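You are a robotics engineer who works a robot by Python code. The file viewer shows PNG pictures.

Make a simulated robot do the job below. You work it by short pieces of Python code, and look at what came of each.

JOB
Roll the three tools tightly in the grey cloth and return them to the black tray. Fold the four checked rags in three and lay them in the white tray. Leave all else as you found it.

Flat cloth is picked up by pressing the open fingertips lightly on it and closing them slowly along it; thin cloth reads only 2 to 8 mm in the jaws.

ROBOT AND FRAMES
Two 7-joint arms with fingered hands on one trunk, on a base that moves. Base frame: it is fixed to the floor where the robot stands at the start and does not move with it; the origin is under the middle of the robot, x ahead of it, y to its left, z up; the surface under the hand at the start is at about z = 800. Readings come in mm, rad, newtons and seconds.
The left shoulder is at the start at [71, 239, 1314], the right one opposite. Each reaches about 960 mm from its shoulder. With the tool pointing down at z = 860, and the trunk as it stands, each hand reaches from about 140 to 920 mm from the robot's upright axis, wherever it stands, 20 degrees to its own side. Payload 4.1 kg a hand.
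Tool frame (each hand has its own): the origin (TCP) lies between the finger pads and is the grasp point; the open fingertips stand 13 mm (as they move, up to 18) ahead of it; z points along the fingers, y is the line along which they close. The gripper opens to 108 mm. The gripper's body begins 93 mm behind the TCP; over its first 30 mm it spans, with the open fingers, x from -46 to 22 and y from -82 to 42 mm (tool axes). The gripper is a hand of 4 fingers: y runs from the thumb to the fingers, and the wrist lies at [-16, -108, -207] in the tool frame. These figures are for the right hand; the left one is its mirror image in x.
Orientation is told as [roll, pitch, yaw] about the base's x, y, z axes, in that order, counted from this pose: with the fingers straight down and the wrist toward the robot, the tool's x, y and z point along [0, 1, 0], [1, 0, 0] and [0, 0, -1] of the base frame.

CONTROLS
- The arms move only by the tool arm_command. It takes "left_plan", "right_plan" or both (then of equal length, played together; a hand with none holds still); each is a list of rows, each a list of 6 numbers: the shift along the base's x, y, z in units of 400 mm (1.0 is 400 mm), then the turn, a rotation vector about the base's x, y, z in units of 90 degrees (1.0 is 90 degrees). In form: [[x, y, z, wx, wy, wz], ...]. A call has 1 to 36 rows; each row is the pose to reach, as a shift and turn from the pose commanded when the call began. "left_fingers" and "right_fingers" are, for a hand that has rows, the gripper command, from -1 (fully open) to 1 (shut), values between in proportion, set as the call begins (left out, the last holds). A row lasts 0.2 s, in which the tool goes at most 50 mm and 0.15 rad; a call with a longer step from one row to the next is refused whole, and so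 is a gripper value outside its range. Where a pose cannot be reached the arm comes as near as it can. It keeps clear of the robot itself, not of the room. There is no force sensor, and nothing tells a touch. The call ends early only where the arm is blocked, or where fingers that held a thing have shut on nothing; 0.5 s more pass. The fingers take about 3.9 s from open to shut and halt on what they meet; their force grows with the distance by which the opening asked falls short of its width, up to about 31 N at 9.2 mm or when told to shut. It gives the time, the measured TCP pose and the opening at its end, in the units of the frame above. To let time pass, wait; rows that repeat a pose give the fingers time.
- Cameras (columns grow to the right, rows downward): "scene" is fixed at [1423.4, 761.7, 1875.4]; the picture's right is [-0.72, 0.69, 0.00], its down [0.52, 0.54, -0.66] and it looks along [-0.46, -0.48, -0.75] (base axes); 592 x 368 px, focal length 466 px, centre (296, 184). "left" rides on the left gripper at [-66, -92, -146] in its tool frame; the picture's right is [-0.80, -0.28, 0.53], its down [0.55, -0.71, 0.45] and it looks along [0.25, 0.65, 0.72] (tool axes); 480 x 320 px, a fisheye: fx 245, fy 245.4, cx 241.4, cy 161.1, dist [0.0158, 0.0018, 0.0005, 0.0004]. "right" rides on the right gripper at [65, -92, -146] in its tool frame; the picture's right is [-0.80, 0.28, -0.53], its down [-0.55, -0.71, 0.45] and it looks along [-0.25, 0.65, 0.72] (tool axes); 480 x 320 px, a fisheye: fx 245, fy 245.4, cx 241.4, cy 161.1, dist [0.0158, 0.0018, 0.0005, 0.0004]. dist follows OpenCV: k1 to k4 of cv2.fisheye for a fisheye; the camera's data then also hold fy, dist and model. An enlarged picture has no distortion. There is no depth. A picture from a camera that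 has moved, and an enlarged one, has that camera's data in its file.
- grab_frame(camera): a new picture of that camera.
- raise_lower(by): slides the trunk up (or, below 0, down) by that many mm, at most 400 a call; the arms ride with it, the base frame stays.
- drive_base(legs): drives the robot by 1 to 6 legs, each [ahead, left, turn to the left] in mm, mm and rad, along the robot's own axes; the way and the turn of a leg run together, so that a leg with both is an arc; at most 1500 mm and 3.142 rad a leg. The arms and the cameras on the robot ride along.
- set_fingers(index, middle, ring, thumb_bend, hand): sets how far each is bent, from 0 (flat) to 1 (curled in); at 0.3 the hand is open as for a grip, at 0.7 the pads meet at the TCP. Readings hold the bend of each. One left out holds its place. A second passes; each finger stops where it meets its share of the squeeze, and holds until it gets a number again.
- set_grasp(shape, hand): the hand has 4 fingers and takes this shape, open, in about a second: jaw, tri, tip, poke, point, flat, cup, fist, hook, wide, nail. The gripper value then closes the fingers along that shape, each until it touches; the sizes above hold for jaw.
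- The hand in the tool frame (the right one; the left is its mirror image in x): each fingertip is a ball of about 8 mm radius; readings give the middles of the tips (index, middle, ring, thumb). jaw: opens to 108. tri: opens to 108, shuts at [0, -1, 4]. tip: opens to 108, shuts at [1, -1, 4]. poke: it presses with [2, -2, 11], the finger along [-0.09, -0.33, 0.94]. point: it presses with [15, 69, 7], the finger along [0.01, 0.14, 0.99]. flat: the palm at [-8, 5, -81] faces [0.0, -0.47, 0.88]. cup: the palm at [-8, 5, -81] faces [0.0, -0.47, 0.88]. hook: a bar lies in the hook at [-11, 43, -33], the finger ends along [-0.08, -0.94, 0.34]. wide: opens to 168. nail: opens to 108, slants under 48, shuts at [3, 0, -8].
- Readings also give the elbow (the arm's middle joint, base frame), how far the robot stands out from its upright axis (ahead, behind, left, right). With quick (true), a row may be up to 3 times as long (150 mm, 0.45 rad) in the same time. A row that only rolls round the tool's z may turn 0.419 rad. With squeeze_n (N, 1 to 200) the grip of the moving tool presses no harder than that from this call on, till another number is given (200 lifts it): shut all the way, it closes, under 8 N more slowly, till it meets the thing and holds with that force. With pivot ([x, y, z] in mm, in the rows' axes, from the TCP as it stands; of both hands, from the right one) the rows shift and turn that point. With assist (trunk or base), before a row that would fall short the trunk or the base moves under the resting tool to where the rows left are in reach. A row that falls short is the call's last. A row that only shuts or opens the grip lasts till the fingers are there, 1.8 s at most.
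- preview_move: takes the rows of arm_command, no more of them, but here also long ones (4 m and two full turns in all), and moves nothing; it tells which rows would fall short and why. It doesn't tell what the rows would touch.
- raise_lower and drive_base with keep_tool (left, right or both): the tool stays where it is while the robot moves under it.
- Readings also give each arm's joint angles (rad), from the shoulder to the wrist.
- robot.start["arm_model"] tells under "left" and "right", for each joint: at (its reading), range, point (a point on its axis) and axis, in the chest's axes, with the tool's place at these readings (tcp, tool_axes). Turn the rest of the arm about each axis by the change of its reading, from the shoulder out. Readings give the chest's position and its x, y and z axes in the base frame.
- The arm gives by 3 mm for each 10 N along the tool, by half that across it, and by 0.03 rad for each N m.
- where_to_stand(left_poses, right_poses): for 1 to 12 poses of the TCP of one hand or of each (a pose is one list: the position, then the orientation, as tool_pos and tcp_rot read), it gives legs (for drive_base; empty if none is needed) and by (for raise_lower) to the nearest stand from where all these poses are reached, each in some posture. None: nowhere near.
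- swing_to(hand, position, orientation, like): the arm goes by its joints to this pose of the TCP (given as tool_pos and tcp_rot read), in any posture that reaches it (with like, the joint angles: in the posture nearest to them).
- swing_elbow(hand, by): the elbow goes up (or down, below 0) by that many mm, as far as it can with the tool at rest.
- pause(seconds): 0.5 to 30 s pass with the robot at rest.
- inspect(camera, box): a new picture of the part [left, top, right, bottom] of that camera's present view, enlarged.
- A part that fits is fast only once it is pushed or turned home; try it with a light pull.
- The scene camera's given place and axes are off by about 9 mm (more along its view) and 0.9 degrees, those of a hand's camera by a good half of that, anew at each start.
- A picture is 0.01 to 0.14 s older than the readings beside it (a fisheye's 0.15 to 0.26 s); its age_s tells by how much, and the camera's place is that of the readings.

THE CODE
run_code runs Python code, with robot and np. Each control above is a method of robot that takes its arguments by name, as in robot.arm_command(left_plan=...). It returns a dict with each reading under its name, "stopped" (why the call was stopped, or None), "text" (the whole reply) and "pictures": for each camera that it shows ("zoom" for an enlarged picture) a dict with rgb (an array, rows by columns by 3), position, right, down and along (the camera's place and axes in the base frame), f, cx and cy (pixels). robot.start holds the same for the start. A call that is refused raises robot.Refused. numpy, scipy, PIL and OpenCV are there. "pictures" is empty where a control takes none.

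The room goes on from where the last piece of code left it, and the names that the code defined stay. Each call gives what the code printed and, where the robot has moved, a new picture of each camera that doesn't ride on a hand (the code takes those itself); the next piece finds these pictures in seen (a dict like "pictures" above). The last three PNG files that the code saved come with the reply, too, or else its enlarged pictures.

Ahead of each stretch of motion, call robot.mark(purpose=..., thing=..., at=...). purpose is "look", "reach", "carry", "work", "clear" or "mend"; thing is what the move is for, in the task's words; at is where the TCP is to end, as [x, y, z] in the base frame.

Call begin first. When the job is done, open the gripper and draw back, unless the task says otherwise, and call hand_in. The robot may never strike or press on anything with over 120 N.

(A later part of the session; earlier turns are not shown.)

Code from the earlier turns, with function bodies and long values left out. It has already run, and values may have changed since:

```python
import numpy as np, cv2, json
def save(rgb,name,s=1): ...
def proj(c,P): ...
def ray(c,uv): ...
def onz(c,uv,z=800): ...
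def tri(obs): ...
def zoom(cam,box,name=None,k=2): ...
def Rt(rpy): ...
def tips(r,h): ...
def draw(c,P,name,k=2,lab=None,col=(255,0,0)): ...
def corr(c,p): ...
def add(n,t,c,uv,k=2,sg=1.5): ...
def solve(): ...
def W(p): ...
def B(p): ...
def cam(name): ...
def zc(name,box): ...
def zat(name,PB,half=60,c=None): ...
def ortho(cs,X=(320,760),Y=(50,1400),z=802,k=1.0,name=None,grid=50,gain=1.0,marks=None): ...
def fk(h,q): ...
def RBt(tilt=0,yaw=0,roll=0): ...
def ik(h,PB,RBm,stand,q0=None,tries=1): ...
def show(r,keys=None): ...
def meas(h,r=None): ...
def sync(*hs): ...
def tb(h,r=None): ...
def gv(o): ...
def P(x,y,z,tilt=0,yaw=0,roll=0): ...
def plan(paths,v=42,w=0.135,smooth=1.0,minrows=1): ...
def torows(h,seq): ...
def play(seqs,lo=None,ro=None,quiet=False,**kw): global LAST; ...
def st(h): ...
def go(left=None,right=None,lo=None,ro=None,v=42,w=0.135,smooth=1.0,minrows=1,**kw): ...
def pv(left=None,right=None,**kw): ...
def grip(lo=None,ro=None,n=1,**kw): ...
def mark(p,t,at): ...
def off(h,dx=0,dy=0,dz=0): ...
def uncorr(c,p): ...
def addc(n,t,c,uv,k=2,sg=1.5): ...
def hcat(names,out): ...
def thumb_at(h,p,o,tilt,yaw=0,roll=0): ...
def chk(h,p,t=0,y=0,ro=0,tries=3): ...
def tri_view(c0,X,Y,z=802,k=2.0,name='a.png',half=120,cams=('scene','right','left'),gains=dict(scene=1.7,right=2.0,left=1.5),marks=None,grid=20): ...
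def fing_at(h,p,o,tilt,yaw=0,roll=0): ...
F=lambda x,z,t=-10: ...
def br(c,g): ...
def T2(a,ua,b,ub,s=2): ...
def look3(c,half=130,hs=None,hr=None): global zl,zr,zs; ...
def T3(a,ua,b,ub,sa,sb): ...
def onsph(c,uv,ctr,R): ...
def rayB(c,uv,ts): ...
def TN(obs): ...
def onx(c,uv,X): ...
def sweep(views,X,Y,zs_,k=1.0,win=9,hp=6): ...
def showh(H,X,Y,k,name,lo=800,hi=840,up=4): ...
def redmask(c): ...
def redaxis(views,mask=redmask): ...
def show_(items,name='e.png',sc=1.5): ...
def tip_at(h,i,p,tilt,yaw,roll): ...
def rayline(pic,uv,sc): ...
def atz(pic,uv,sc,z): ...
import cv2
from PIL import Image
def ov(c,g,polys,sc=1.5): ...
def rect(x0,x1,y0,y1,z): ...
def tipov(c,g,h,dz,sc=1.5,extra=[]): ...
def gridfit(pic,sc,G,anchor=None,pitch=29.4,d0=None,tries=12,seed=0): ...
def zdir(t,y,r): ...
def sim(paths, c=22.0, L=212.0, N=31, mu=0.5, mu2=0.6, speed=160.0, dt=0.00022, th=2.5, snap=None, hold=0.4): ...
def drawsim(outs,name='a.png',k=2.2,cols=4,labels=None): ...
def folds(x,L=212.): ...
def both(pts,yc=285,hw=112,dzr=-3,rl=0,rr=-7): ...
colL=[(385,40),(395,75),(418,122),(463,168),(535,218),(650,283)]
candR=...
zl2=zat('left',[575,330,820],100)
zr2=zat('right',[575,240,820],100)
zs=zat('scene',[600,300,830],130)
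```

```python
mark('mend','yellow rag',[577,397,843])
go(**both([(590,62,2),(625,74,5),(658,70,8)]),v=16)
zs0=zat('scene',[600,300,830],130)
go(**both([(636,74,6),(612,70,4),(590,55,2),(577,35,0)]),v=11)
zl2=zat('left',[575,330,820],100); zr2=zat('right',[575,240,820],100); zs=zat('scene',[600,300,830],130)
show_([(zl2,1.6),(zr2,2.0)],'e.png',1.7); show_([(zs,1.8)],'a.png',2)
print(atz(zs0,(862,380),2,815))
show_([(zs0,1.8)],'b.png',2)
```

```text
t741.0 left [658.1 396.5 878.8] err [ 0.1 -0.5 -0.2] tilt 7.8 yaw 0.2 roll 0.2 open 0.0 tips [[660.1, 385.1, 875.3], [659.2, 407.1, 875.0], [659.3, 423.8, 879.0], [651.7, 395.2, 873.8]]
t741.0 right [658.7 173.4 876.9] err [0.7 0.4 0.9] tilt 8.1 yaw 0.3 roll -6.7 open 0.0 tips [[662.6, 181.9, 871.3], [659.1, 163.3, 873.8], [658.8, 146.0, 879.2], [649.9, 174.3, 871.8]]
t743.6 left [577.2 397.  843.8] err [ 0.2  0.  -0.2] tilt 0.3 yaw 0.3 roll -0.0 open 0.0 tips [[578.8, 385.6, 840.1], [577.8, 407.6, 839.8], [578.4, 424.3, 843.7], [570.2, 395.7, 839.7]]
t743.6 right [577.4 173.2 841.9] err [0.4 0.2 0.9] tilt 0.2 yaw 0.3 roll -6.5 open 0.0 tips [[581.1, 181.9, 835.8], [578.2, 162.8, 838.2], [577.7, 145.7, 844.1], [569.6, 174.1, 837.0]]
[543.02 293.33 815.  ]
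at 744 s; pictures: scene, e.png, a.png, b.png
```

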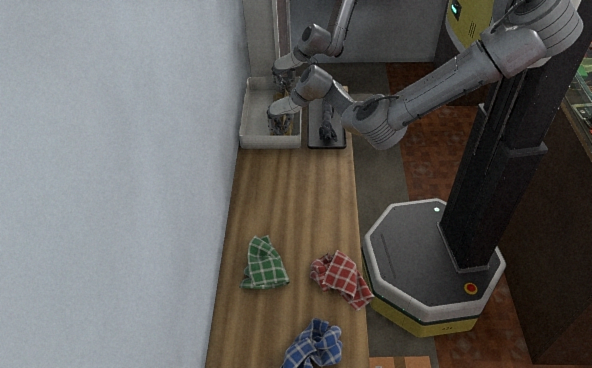

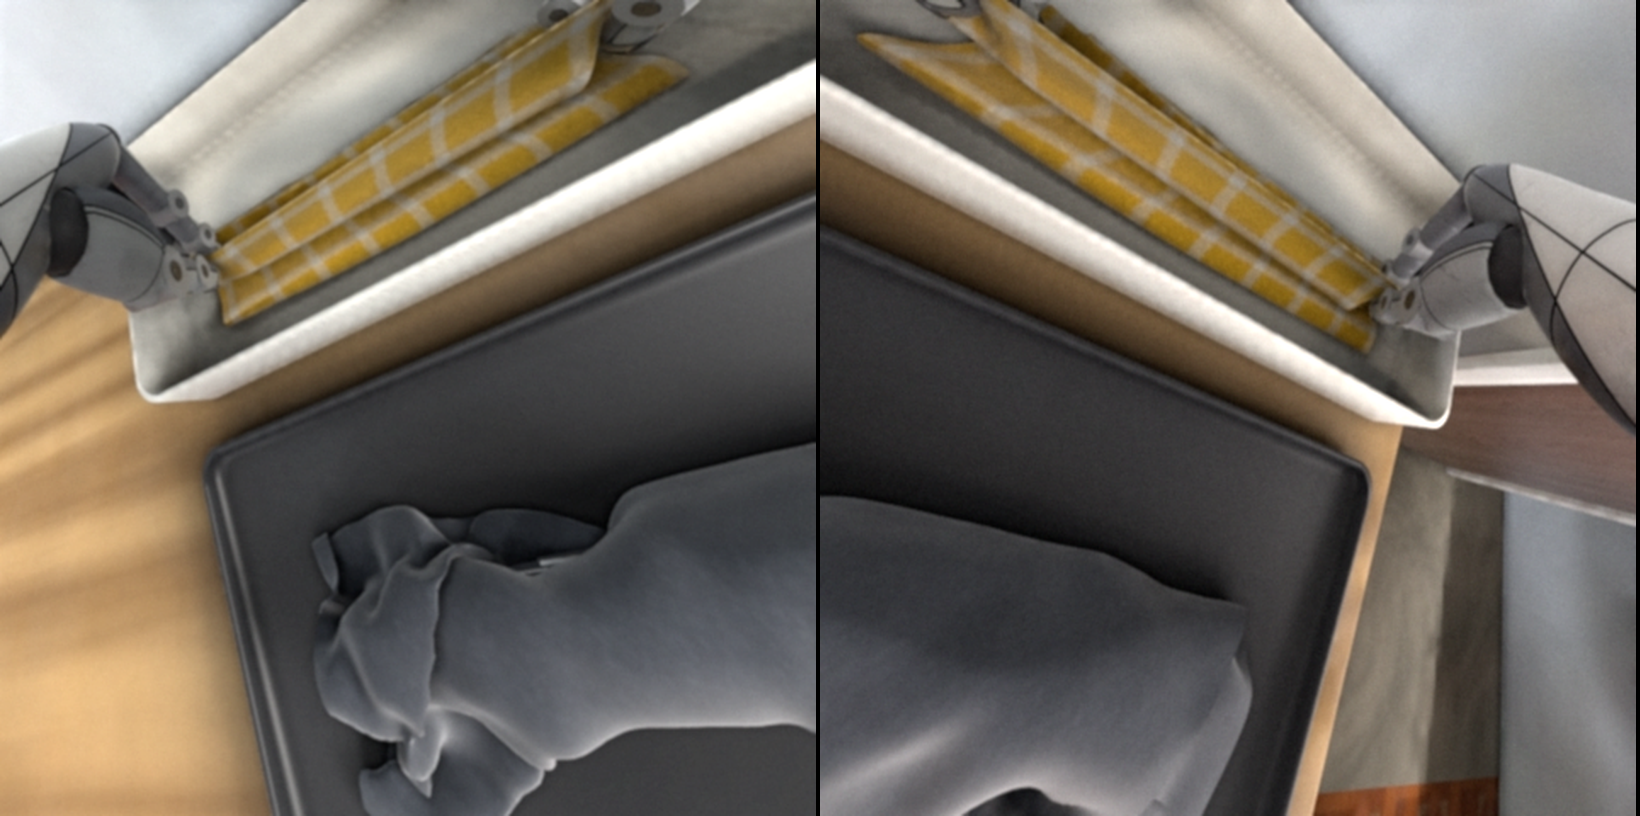

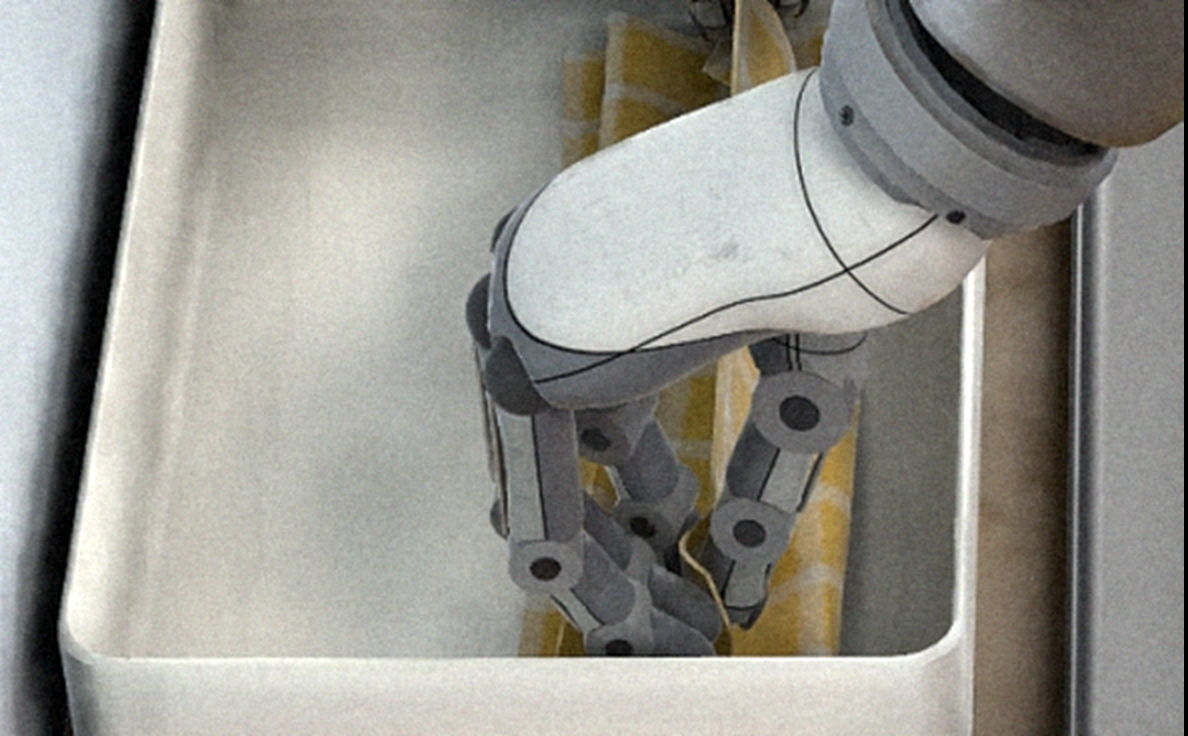

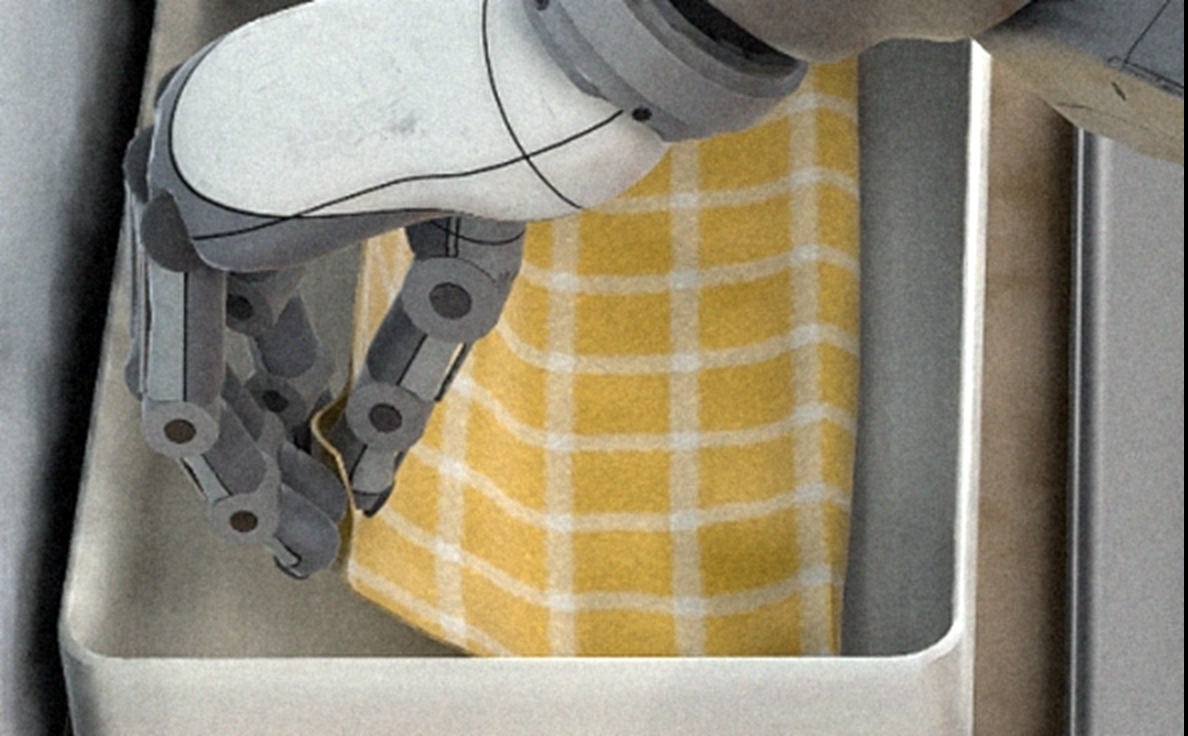

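```python
def sim2(paths,c=19.,L=253.,N=33,ng=2,mu=0.5,mu2=0.6,speed=110.,dt=2.4e-4,th=2.5,snap=None,hold=0.3,free=0.9,yld=None,damp=9,z0=0):
    # waypoints (x,h,tilt): pinch point; the last ng+1 nodes are clamped along the tool axis
    ds=L/(N-1); g=9810.; Bn=g*c**3; EA=g*L/0.008; m=ds
    nb=len(paths); S=[np.r_[0,np.cumsum(np.linalg.norm(np.diff(p[:,:2],axis=0),axis=1)+0.3*np.abs(np.diff(p[:,2])))] for p in paths]
    T=max(s[-1] for s in S)/speed+hold; n=int(T/dt); n2=int(free/dt); ts=np.arange(n)*dt
    H=np.stack([np.stack([np.interp(ts*speed,s,p[:,k]) for k in (0,1,2)],1) for s,p in zip(S,paths)],1)
    x=np.zeros((nb,N,2)); x[:,:,0]=H[0][:,None,0]; x[:,:,1]=H[0][:,None,1]+(np.arange(N)-(N-1-ng))*ds
    sg=np.sign(np.array([p[2,0]-p[0,0] for p in paths])); x[:,:3,0]-=sg[:,None]*np.array([7,3,1.])
    v=np.zeros_like(x); kc=m*4e6*0.5; a0_=np.zeros((nb,N-2))
    far=(np.abs(np.arange(N)[:,None]-(np.arange(N-1)[None,:]+0.5))>2.1)
    out=[]; I=J=Bi=np.array([],int); held=None
    for it in range(n+n2):
        e=x[:,1:]-x[:,:-1]; l=np.sqrt((e*e).sum(2)); t=e/l[...,None]
        f=np.zeros_like(x); f[...,1]-=m*g
        fs=(EA*(l/ds-1)+0.15*m/dt*((v[:,1:]-v[:,:-1])*t).sum(2))[...,None]*t; f[:,:-1]+=fs; f[:,1:]-=fs
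        a=np.arctan2(t[:,:-1,0]*t[:,1:,1]-t[:,:-1,1]*t[:,1:,0],(t[:,:-1]*t[:,1:]).sum(2))
        if yld is not None:
            d_=a-a0_; a0_+=np.sign(d_)*np.maximum(np.abs(d_)-yld*ds,0)
        M=Bn*(a-a0_)/ds
        nr=np.stack([-t[...,1],t[...,0]],2)/l[...,None]
        Q=np.zeros((nb,N-1)); Q[:,:-1]+=M; Q[:,1:]-=M
        fq=Q[...,None]*nr; f[:,1:]+=fq; f[:,:-1]-=fq
        if it%40==0:
            mid=(x[:,1:]+x[:,:-1])/2; D=np.linalg.norm(x[:,:,None]-mid[:,None],axis=3)
            Bi,I,J=np.nonzero((D<ds*0.6+th+3)&far)
        if len(I):
            p=x[Bi,I]; a0=x[Bi,J]; tt_=t[Bi,J]; s=np.clip(((p-a0)*tt_).sum(1)/l[Bi,J],0,1)
            d=p-(a0+s[:,None]*e[Bi,J]); dn=np.sqrt((d*d).sum(1))+1e-9; pen=np.maximum(th-dn,0); nn=d/dn[:,None]
            vr=v[Bi,I]-((1-s)[:,None]*v[Bi,J]+s[:,None]*v[Bi,J+1]); vt=(vr*tt_).sum(1)
            fn=0.4*kc*pen; ft=-np.sign(vt)*np.minimum(mu2*fn,np.abs(vt)*m/dt*0.2)
            F_=fn[:,None]*nn+ft[:,None]*tt_
            np.add.at(f,(Bi,I),F_); np.add.at(f,(Bi,J),-(1-s)[:,None]*F_); np.add.at(f,(Bi,J+1),-s[:,None]*F_)
        f-=damp*m*v; v+=dt*f/m
        hit=(x[...,1]+dt*v[...,1])<0
        dv=np.where(hit,-x[...,1]/dt-v[...,1],0); v[...,1]+=dv
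        v[...,0]-=np.sign(v[...,0])*np.minimum(np.abs(v[...,0]),mu*np.maximum(dv,0))
        if it<n:
            tl=np.radians(H[it][:,2]); u=np.stack([-np.sin(tl),np.cos(tl)],1)
            for k in range(ng+1): v[:,N-1-ng+k]=(H[it][:,:2]+u*k*ds-x[:,N-1-ng+k])/dt
        x+=dt*v
        if it==n-1: held=x.copy(); out.append(held)
        elif snap and it<n and it%(n//snap)==0: out.append(x.copy())
    out.append(x.copy()); return out,held
def fo(x,L=253.):
    xs=x[:,0]*(1 if x[6,0]<x[0,0] else -1); N=len(xs); i1=np.argmin(xs[:int(N*.5)]); i2=i1+np.argmax(xs[i1:int(N*.85)])
    return [round(x[0,0]),round(x[i1,0]),round(x[i2,0]),round(x[-1,0])],round(x[:,1].max())
base=[(4,245,0),(-10,232,0),(-30,200,0),(-66,162,0),(-32,135,3),(35,70,8)]
ends=[[(18,79,6),(-7,81,4),(-37,66,2),(-65,34,0)],[(14,74,6),(-10,70,4),(-32,55,2),(-45,35,0)],
      [(14,74,6),(-10,70,4),(-32,60,10),(-45,55,15)],[(18,62,10),(-5,55,20),(-30,52,25),(-42,50,25)],
      [(18,60,8),(0,52,8),(-25,52,8),(-40,54,8)],[(15,55,10),(-10,45,20),(-35,45,20),(-48,48,20)],
      [(25,55,10),(10,45,15),(-20,50,15),(-38,58,15)],[(14,74,6),(-10,70,4),(-32,55,2),(-45,35,0),(-38,52,12),(-34,56,15)]]
ps=[np.array(base+e,float) for e in ends]
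for c_,y_,nm in ((19,None,'a.png'),(20,0.075,'b.png')):
    o,held=sim2(ps,c=c_,yld=y_)
    for b in range(len(ps)): print(c_,y_,b,'held',fo(held[b]),'free',fo(o[-1][b]))
    drawsim(o,nm,labels=[str(e[-2:]) for e in ends])
```

```text
19 None 0 held ([4, 26, -113, -65], 50) free ([4, 26, -120, -59], 17)
19 None 1 held ([4, 26, -102, -45], 51) free ([4, 26, -106, -31], 17)
19 None 2 held ([4, 26, -97, -49], 70) free ([4, 26, -104, -27], 17)
19 None 3 held ([4, 26, -96, -49], 64) free ([4, 26, -102, -21], 17)
19 None 4 held ([4, 26, -95, -42], 70) free ([4, 26, -103, -23], 17)
19 None 5 held ([4, 26, -100, -53], 63) free ([4, 26, -105, -30], 17)
19 None 6 held ([4, 26, -92, -42], 73) free ([4, 26, -100, -19], 17)
19 None 7 held ([4, 26, -91, -38], 71) free ([4, 25, -97, -12], 17)
20 0.075 0 held ([4, 35, -51, -65], 50) free ([4, 35, -51, -90], 9)
20 0.075 1 held ([4, 35, -51, -45], 51) free ([4, 35, -51, -73], 10)
20 0.075 2 held ([4, 35, -51, -49], 70) free ([4, 35, -51, -71], 13)
20 0.075 3 held ([4, 35, -51, -49], 64) free ([4, 35, -51, -64], 14)
20 0.075 4 held ([4, 35, -51, -42], 70) free ([4, 36, -51, -61], 17)
20 0.075 5 held ([4, 35, -51, -53], 63) free ([4, 35, -51, -61], 18)
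20 0.075 6 held ([4, 35, -51, -42], 73) free ([4, 35, -51, -40], 17)
20 0.075 7 held ([4, 35, -51, -38], 71) free ([4, 35, -51, -74], 10)
at 744 s; pictures: a.png, b.png
```

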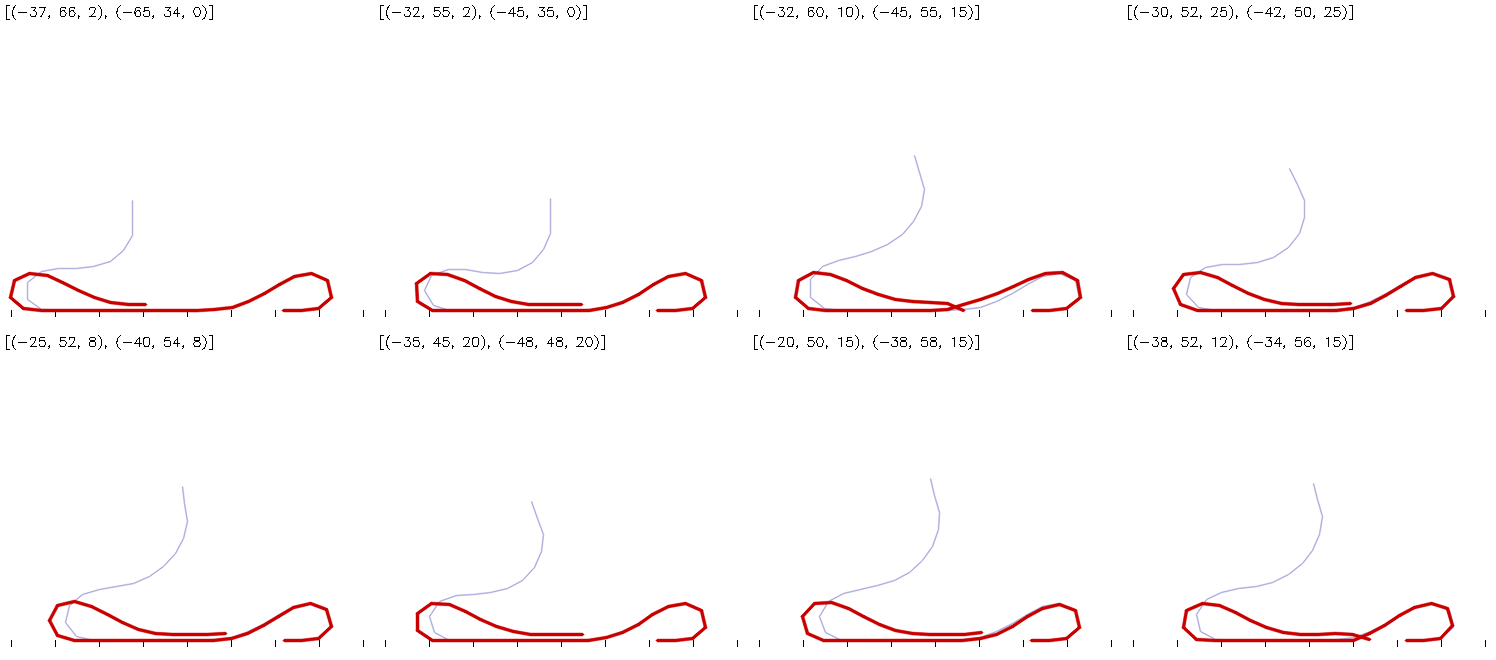

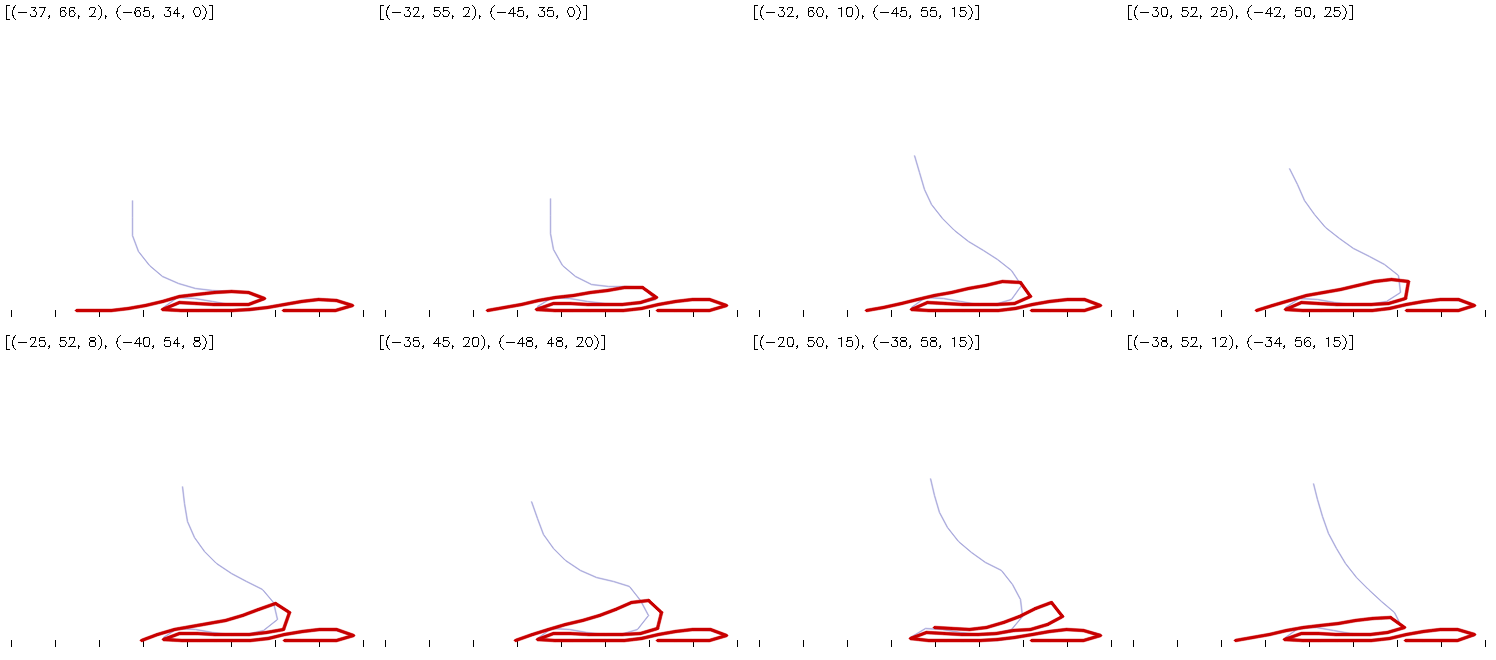

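```python
import time
import inspect as _i
print(tb('left'), tb('right'))
L=cam('left'); R=cam('right'); S=cam('scene')
show_([(L,1.6),(R,2.2)],'e.png',2)
show_([(S,1.6)],'s.png',2)
```

```text
[[578.79 385.65 840.11]
 [577.77 407.64 839.8 ]
 [578.36 424.35 843.71]
 [570.24 395.7  839.67]] [[581.12 181.86 835.8 ]
 [578.22 162.8  838.25]
 [577.69 145.75 844.11]
 [569.56 174.09 837.04]]
at 744 s; pictures: e.png, s.png
```

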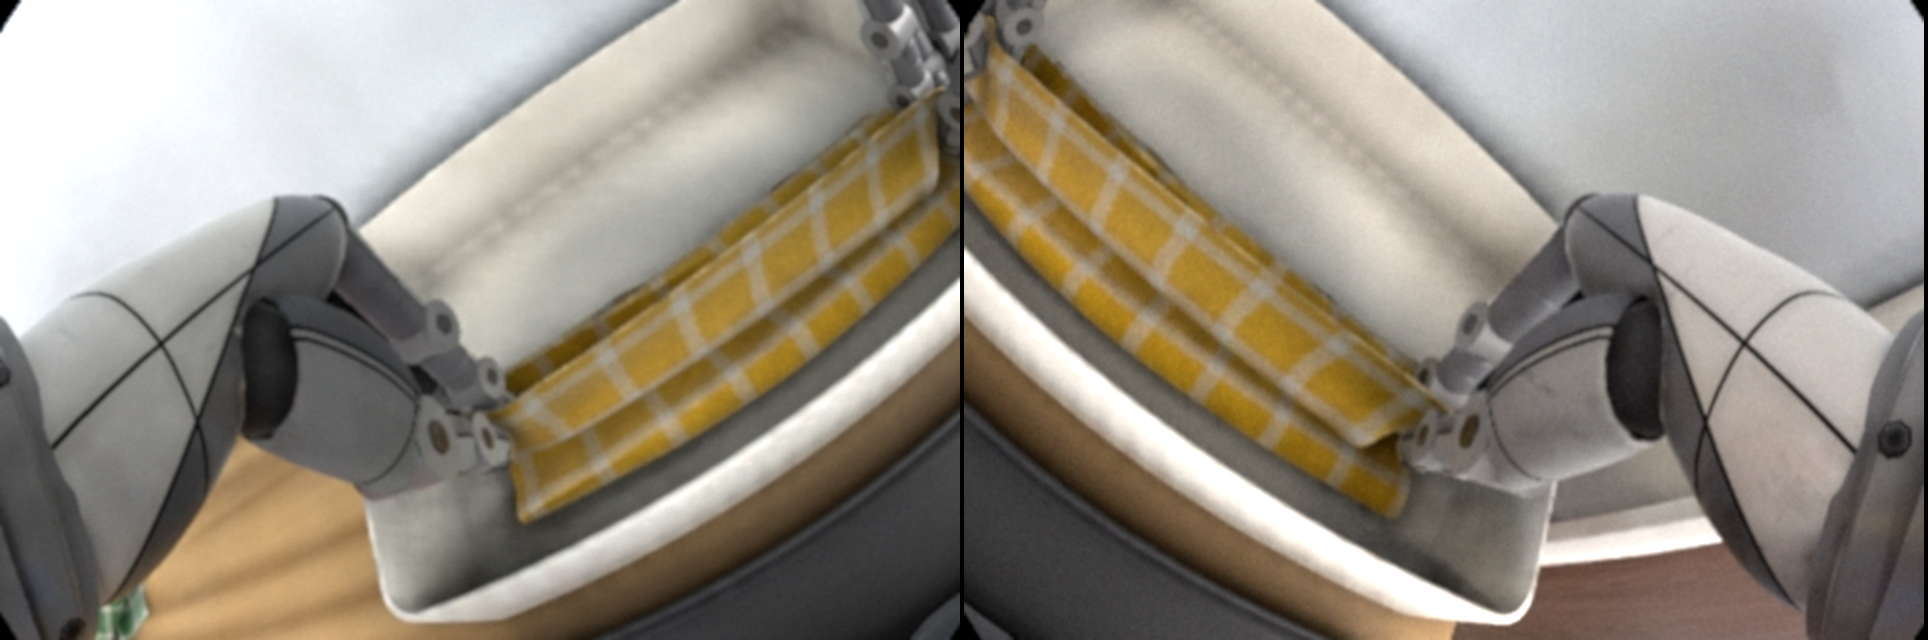

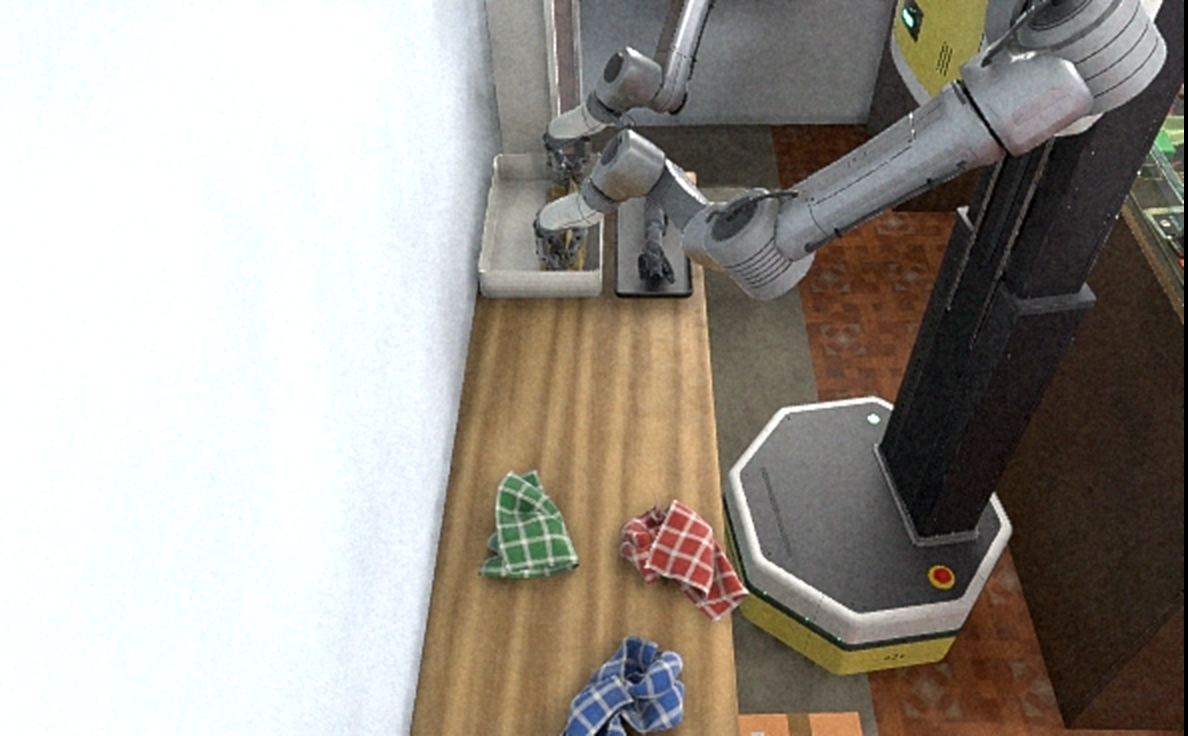

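```python
z1=zat('scene',(580,400,820),40)
z2=zat('right',(580,400,820),45)
z3=zat('left',(580,170,820),45)
print(z1['rgb'].shape)
show_([(z1,1.8),(z2,2.4),(z3,1.8)],'e.png',1.2)
```

```text
(368, 592, 3)
at 744 s; pictures: e.png
```

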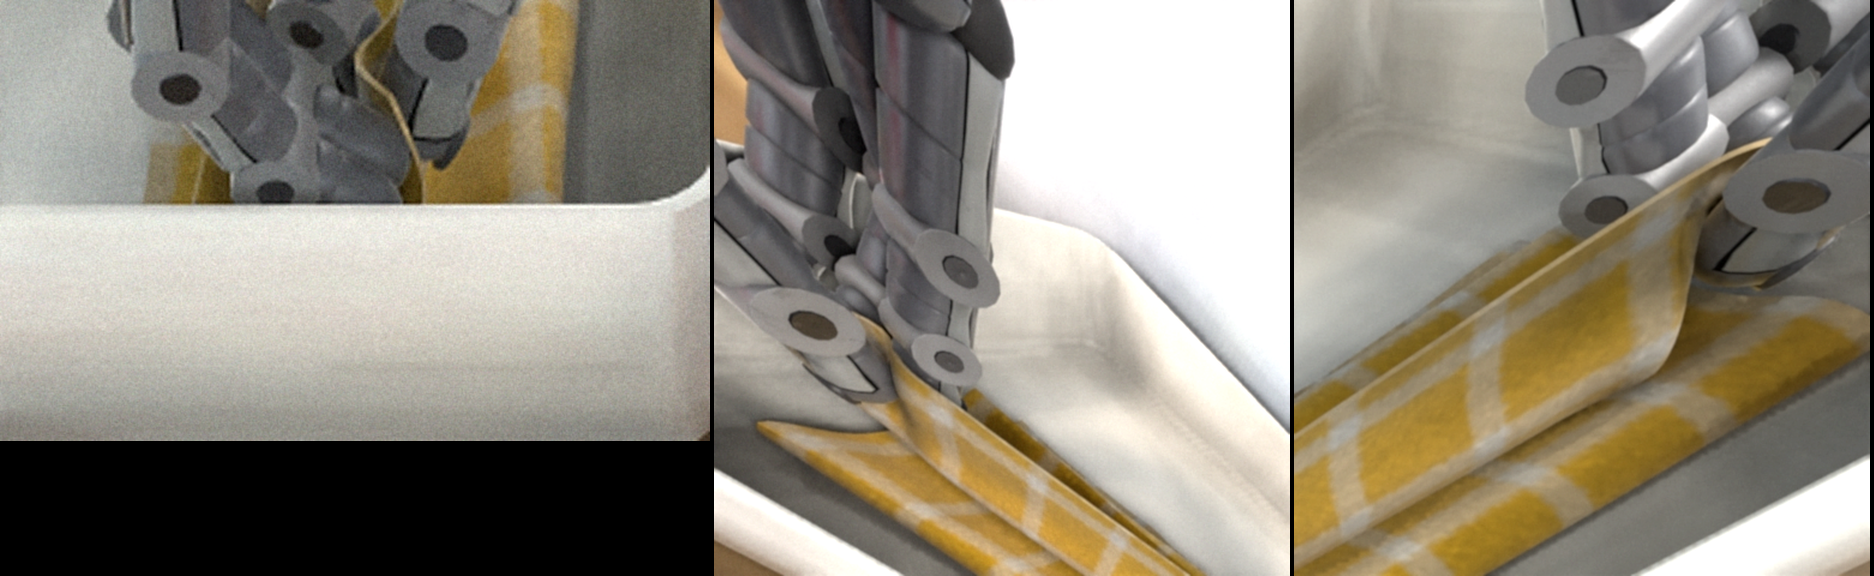

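```python
import textwrap
src=_i.getsource(sim2)
src=src.replace("def sim2(paths,","def sim3(paths,x0=None,pre=0.25,")
src=src.replace("    v=np.zeros_like(x); kc","    if x0 is not None: x[:]=x0\n    v=np.zeros_like(x); kc")
src=src.replace("T=max(s[-1] for s in S)/speed+hold;","T=max(s[-1] for s in S)/speed+hold+pre;").replace("np.interp(ts*speed,s","np.interp((ts-pre)*speed,s")
exec(src)
def resamp(pl,N=33,L=253.):
    pl=np.array(pl,float); s=np.r_[0,np.cumsum(np.linalg.norm(np.diff(pl,axis=0),axis=1))]
    print('len',s[-1]); t=np.linspace(0,s[-1],N); return np.stack([np.interp(t,s,pl[:,k]) for k in (0,1)],1)
from scipy.interpolate import splprep,splev
def sm(pl,n=400):
    pl=np.array(pl,float); tck,u=splprep(pl.T,s=0,k=3); return np.array(splev(np.linspace(0,1,n),tck)).T
x0=resamp(sm([(619,0),(600,0),(580,0),(560,0),(549,1),(544,7),(549,13),(562,12),(585,5),(605,3.5),(622,7),(640,20),(652,42),(657,70),(655,86)]))
base=[(657,70,8)]
def A(l): return np.array(l,float)
paths=[A(base+[(640,70,8),(600,62,4),(575,50,0),(557,34,0)]),
       A(base+[(640,66,8),(610,55,4),(590,45,0),(577,35,0)]),
       A(base+[(640,62,12),(615,55,20),(590,55,30)]),
       A(base+[(640,62,12),(615,50,15),(585,50,15)]),
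       A(base+[(640,66,12),(615,60,25),(598,58,35)]),
       A(base+[(645,55,8),(625,38,8),(600,32,8),(590,32,8)])]
def draw3(outs,name='m.png',k=3,Xr=(505,680),Hh=100):
    nb=outs[0].shape[0]; w=int((Xr[1]-Xr[0])*k); h=int(Hh*k); cols=3; rows=(nb+cols-1)//cols
    im=np.full((rows*h,cols*w,3),255,np.uint8)
    for b in range(nb):
        ox=(b%cols)*w; oy=(b//cols)*h
        for X in range(520,Xr[1],20):
            cv2.line(im,(ox+int((X-Xr[0])*k),oy+20),(ox+int((X-Xr[0])*k),oy+h),(225,225,225),1); cv2.putText(im,str(X),(ox+int((X-Xr[0])*k)-12,oy+14),0,0.4,(0,0,0),1)
        for i,o in enumerate(outs):
            col=(255,0,0) if i==len(outs)-1 else ((0,0,255) if i==len(outs)-2 else (150,200,150))
            pts=np.stack([ox+(o[b,:,0]-Xr[0])*k,oy+h-8-o[b,:,1]*k],1).astype(np.int32); cv2.polylines(im,[pts],False,col,2 if i>=len(outs)-2 else 1)
    Image.fromarray(im).save(name)
t0=time.time()
out,held=sim3(paths,x0=x0,c=19.,snap=4)
print(time.time()-t0)
draw3(out)
for b in range(len(paths)): print(b,'held apex',held[b,14:,0].max().round(),'final apex',out[-1][b,14:28,0].max().round(),'edge',out[-1][b,-1].round(),'f1',out[-1][b,:16,0].min().round())
```

```text
len 253.92855546235185
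2.42807936668396
0 held apex 618.0 final apex 619.0 edge [537.  13.] f1 543.0
1 held apex 629.0 final apex 648.0 edge [593.   5.] f1 546.0
2 held apex 630.0 final apex 650.0 edge [600.   5.] f1 544.0
3 held apex 629.0 final apex 649.0 edge [599.   5.] f1 544.0
4 held apex 633.0 final apex 654.0 edge [608.   5.] f1 544.0
5 held apex 639.0 final apex 653.0 edge [595.   5.] f1 549.0
at 744 s; pictures: m.png
```

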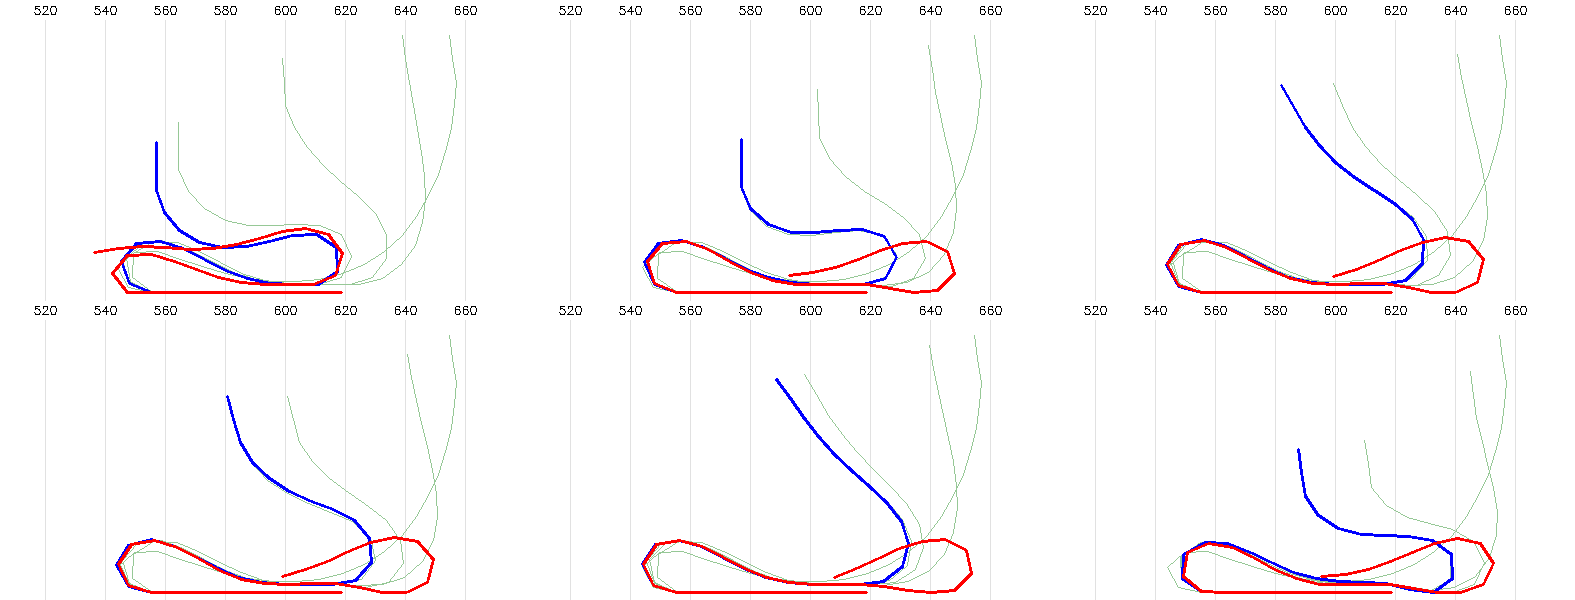

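```python
mark('clear','yellow checked rag',(577,397,935))
r=grip(lo=28,ro=28)
L1=cam('left'); R1=cam('right')
r=go(left=[P(577,397,875,0,0,0),P(577,397,935,0,0,0)],right=[P(577,173,872,0,0,-7),P(577,173,935,0,0,-7)],v=25)
L=cam('left'); R=cam('right'); S=cam('scene')
show_([(L1,1.6),(R1,2.2)],'d.png',1.5)
show_([(L,1.6),(R,2.2)],'e.png',2)
o1=ortho([L],(500,730),(110,460),z=815,k=2.5,name='o1.png',gain=1.6)
```

```text
t744.8 left [577.6 397.3 844. ] err [0.6 0.3 0. ] tilt 0.3 yaw 0.3 roll -0.0 open 29.1 tips [[600.1, 388.4, 840.1], [600.1, 406.6, 839.9], [599.8, 424.8, 843.6], [554.7, 398.0, 840.8]]
t744.8 right [577.6 172.7 842.1] err [ 0.6 -0.3  1.1] tilt 0.2 yaw 0.3 roll -6.5 open 26.4 tips [[598.7, 181.1, 837.5], [599.1, 162.5, 839.8], [599.2, 144.9, 845.1], [555.3, 171.3, 839.5]]
t746.5 left [577.  397.1 935. ] err [-0.   0.1  0. ] tilt 0.4 yaw 0.3 roll -0.0 open 29.4 tips [[598.2, 388.0, 931.4], [599.6, 406.4, 931.0], [599.3, 424.6, 934.7], [554.1, 397.9, 931.7]]
t746.5 right [577.1 173.2 936.3] err [0.1 0.2 1.3] tilt 0.3 yaw 0.3 roll -6.5 open 26.4 tips [[598.3, 181.7, 931.7], [598.7, 163.0, 934.1], [598.8, 145.5, 939.4], [554.9, 171.8, 933.6]]
at 746 s; pictures: scene, d.png, e.png, o1.png
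```

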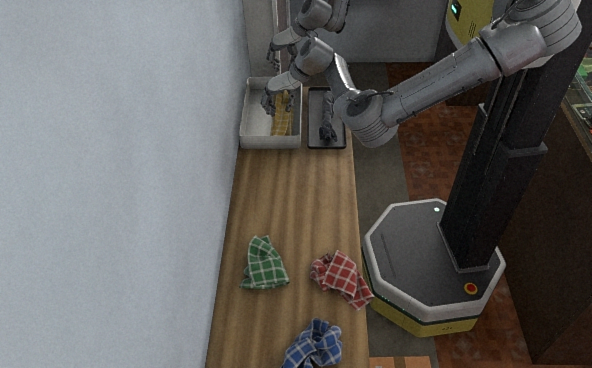

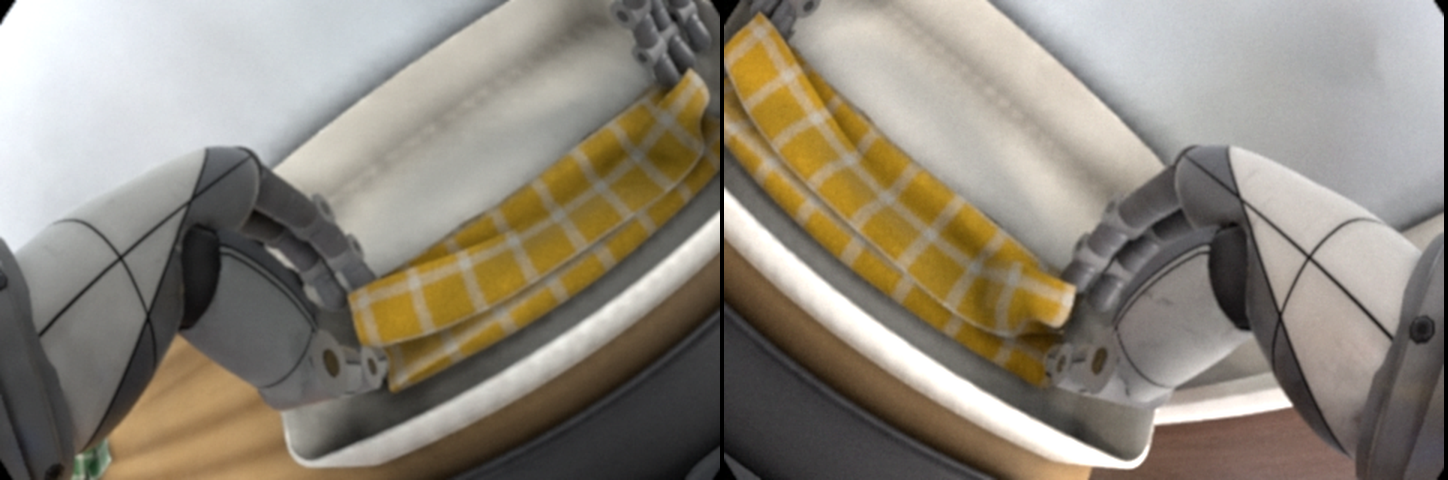

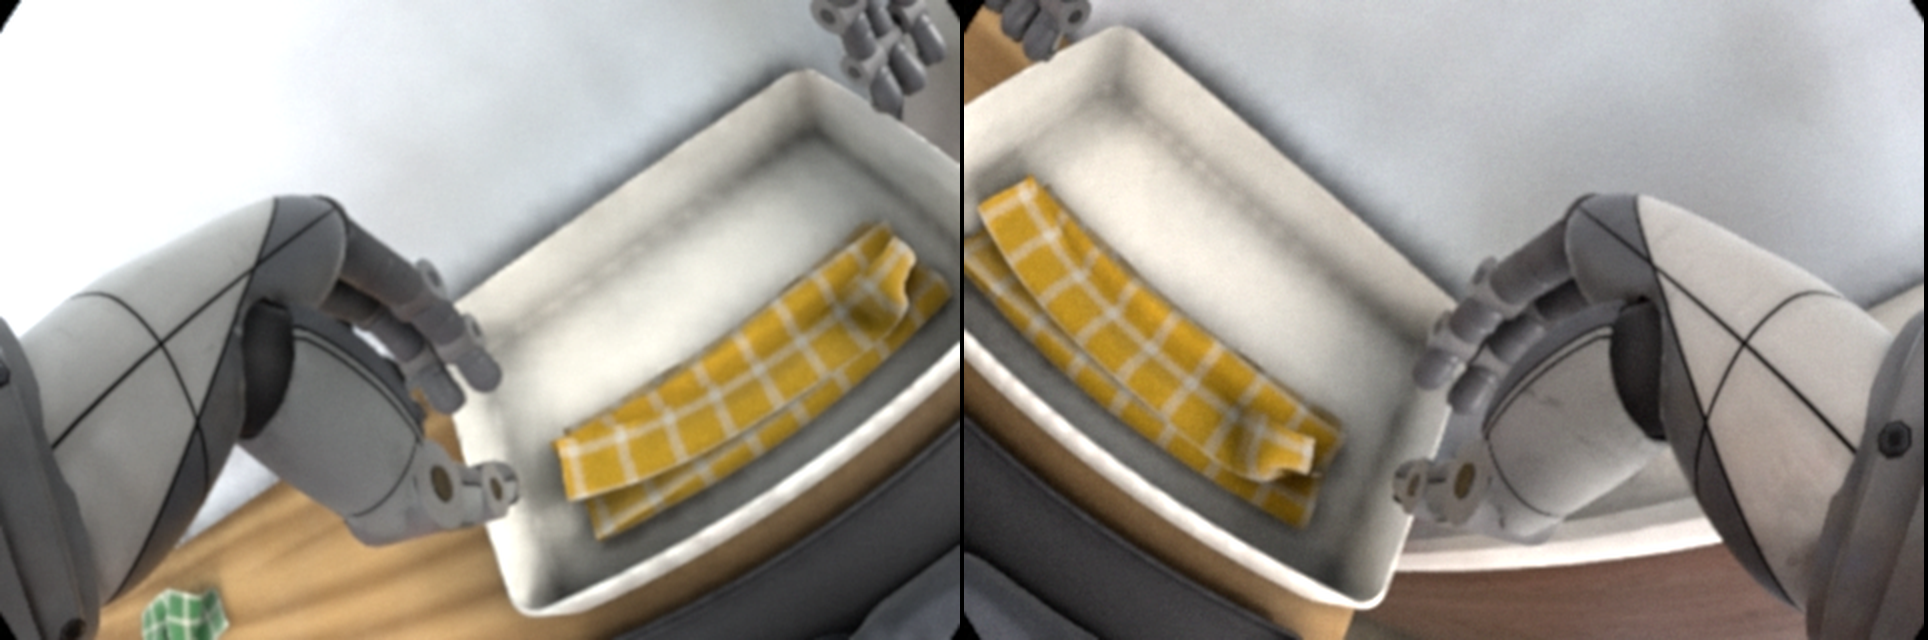

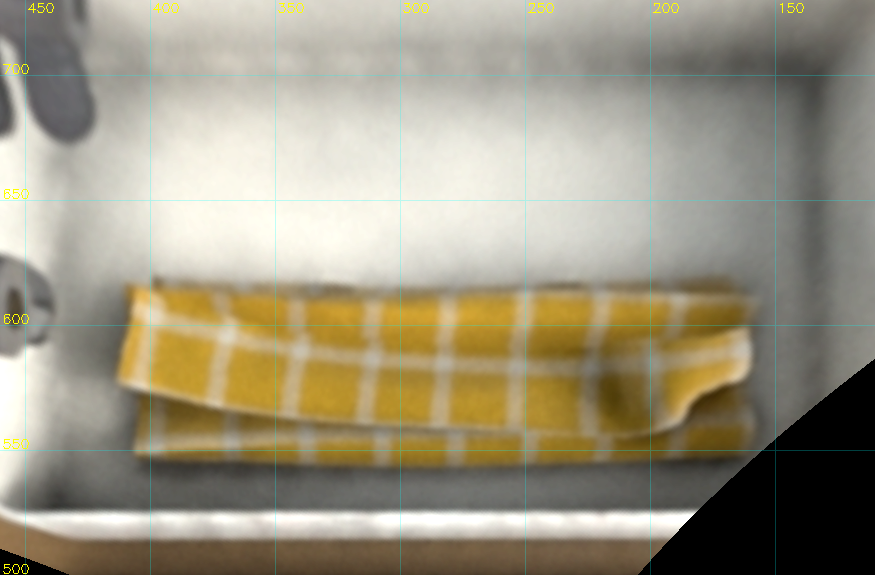

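```python
z1=zat('scene',(580,385,815),45)
z2=zat('right',(580,385,815),50)
z3=zat('left',(580,185,815),50)
z4=zat('left',(580,385,815),50)
z5=zat('right',(580,185,815),50)
show_([(z1,1.8),(z2,2.4),(z3,1.8)],'e.png',1.2)
show_([(z4,1.6),(z5,2.4)],'f.png',1.6)
```

```text
at 746 s; pictures: e.png, f.png
```

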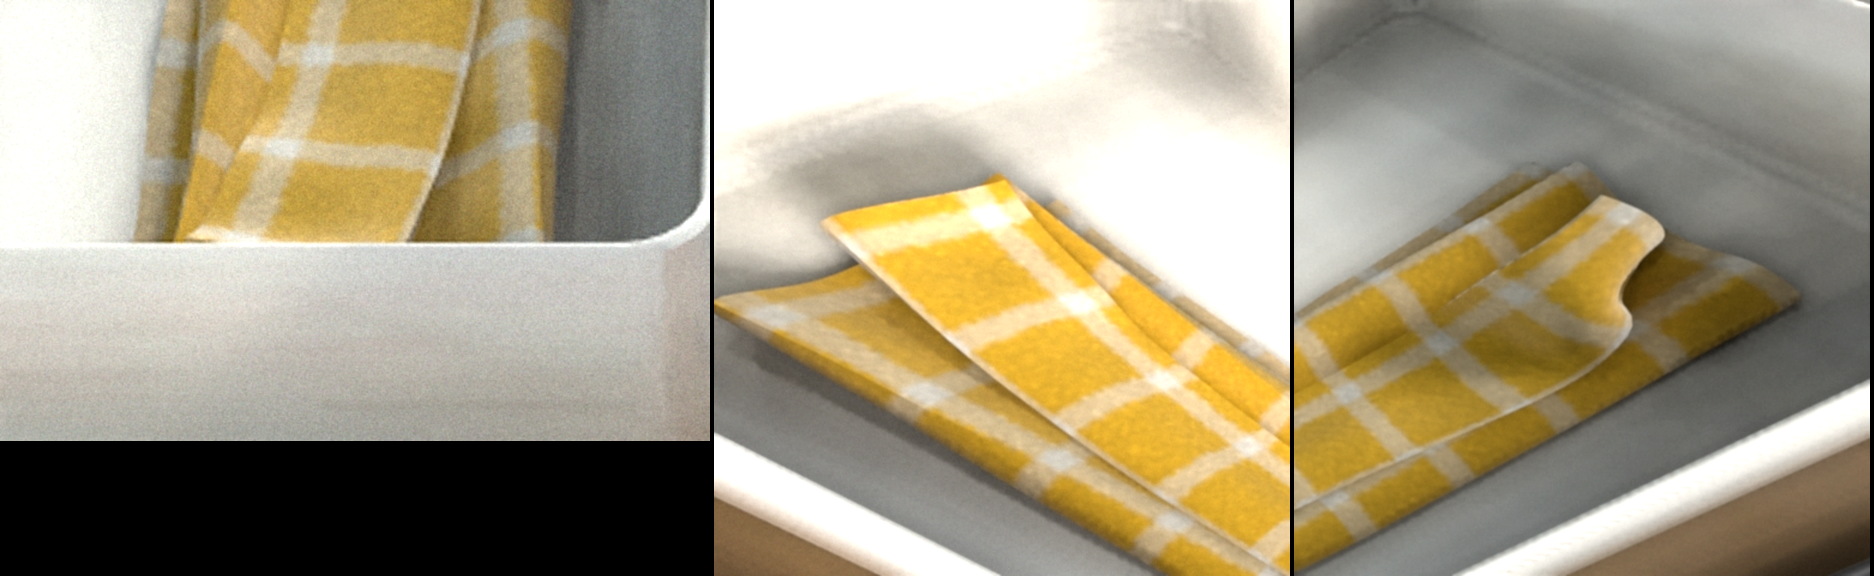

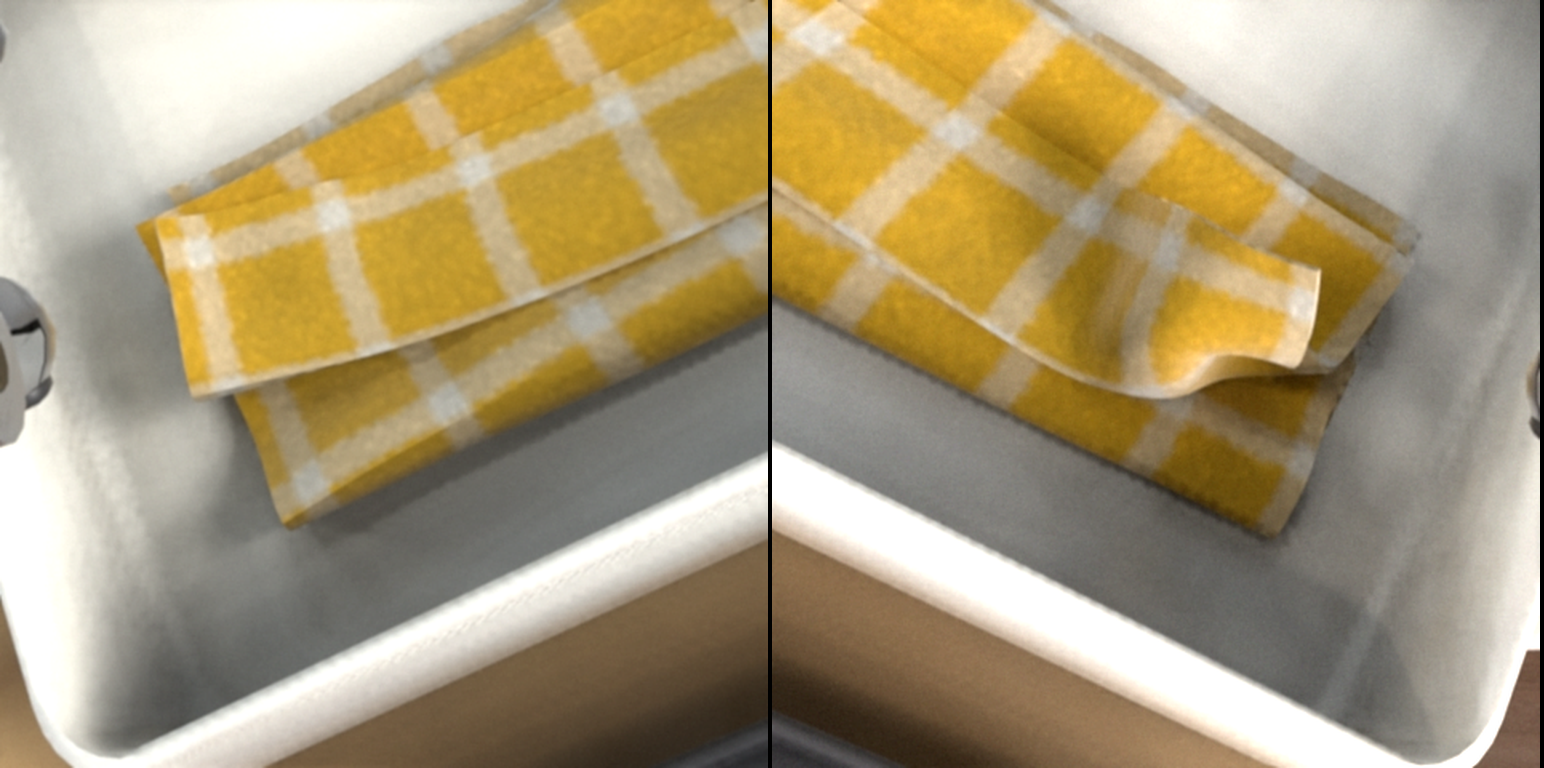

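```python
import linecache
print(go.__code__.co_filename, sim2.__code__.co_filename, both.__code__.co_filename)
pre_=both.__code__.co_filename
ks=[k for k in linecache.cache if k[:5]==pre_[:5]]
print(len(ks),ks[-16:])
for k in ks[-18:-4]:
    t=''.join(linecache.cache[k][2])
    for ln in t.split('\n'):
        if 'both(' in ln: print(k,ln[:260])
```

```text
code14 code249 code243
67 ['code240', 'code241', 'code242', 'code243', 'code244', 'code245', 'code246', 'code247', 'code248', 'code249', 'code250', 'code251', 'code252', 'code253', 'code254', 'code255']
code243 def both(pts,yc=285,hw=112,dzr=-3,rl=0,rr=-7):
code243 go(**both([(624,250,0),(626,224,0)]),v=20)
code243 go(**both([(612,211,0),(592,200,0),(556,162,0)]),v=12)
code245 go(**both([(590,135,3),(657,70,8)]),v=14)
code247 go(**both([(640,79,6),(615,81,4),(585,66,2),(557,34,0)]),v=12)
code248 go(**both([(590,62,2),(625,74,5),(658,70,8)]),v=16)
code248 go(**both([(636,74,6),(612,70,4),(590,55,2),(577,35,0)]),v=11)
at 746 s; pictures: none, as the robot has not moved
```

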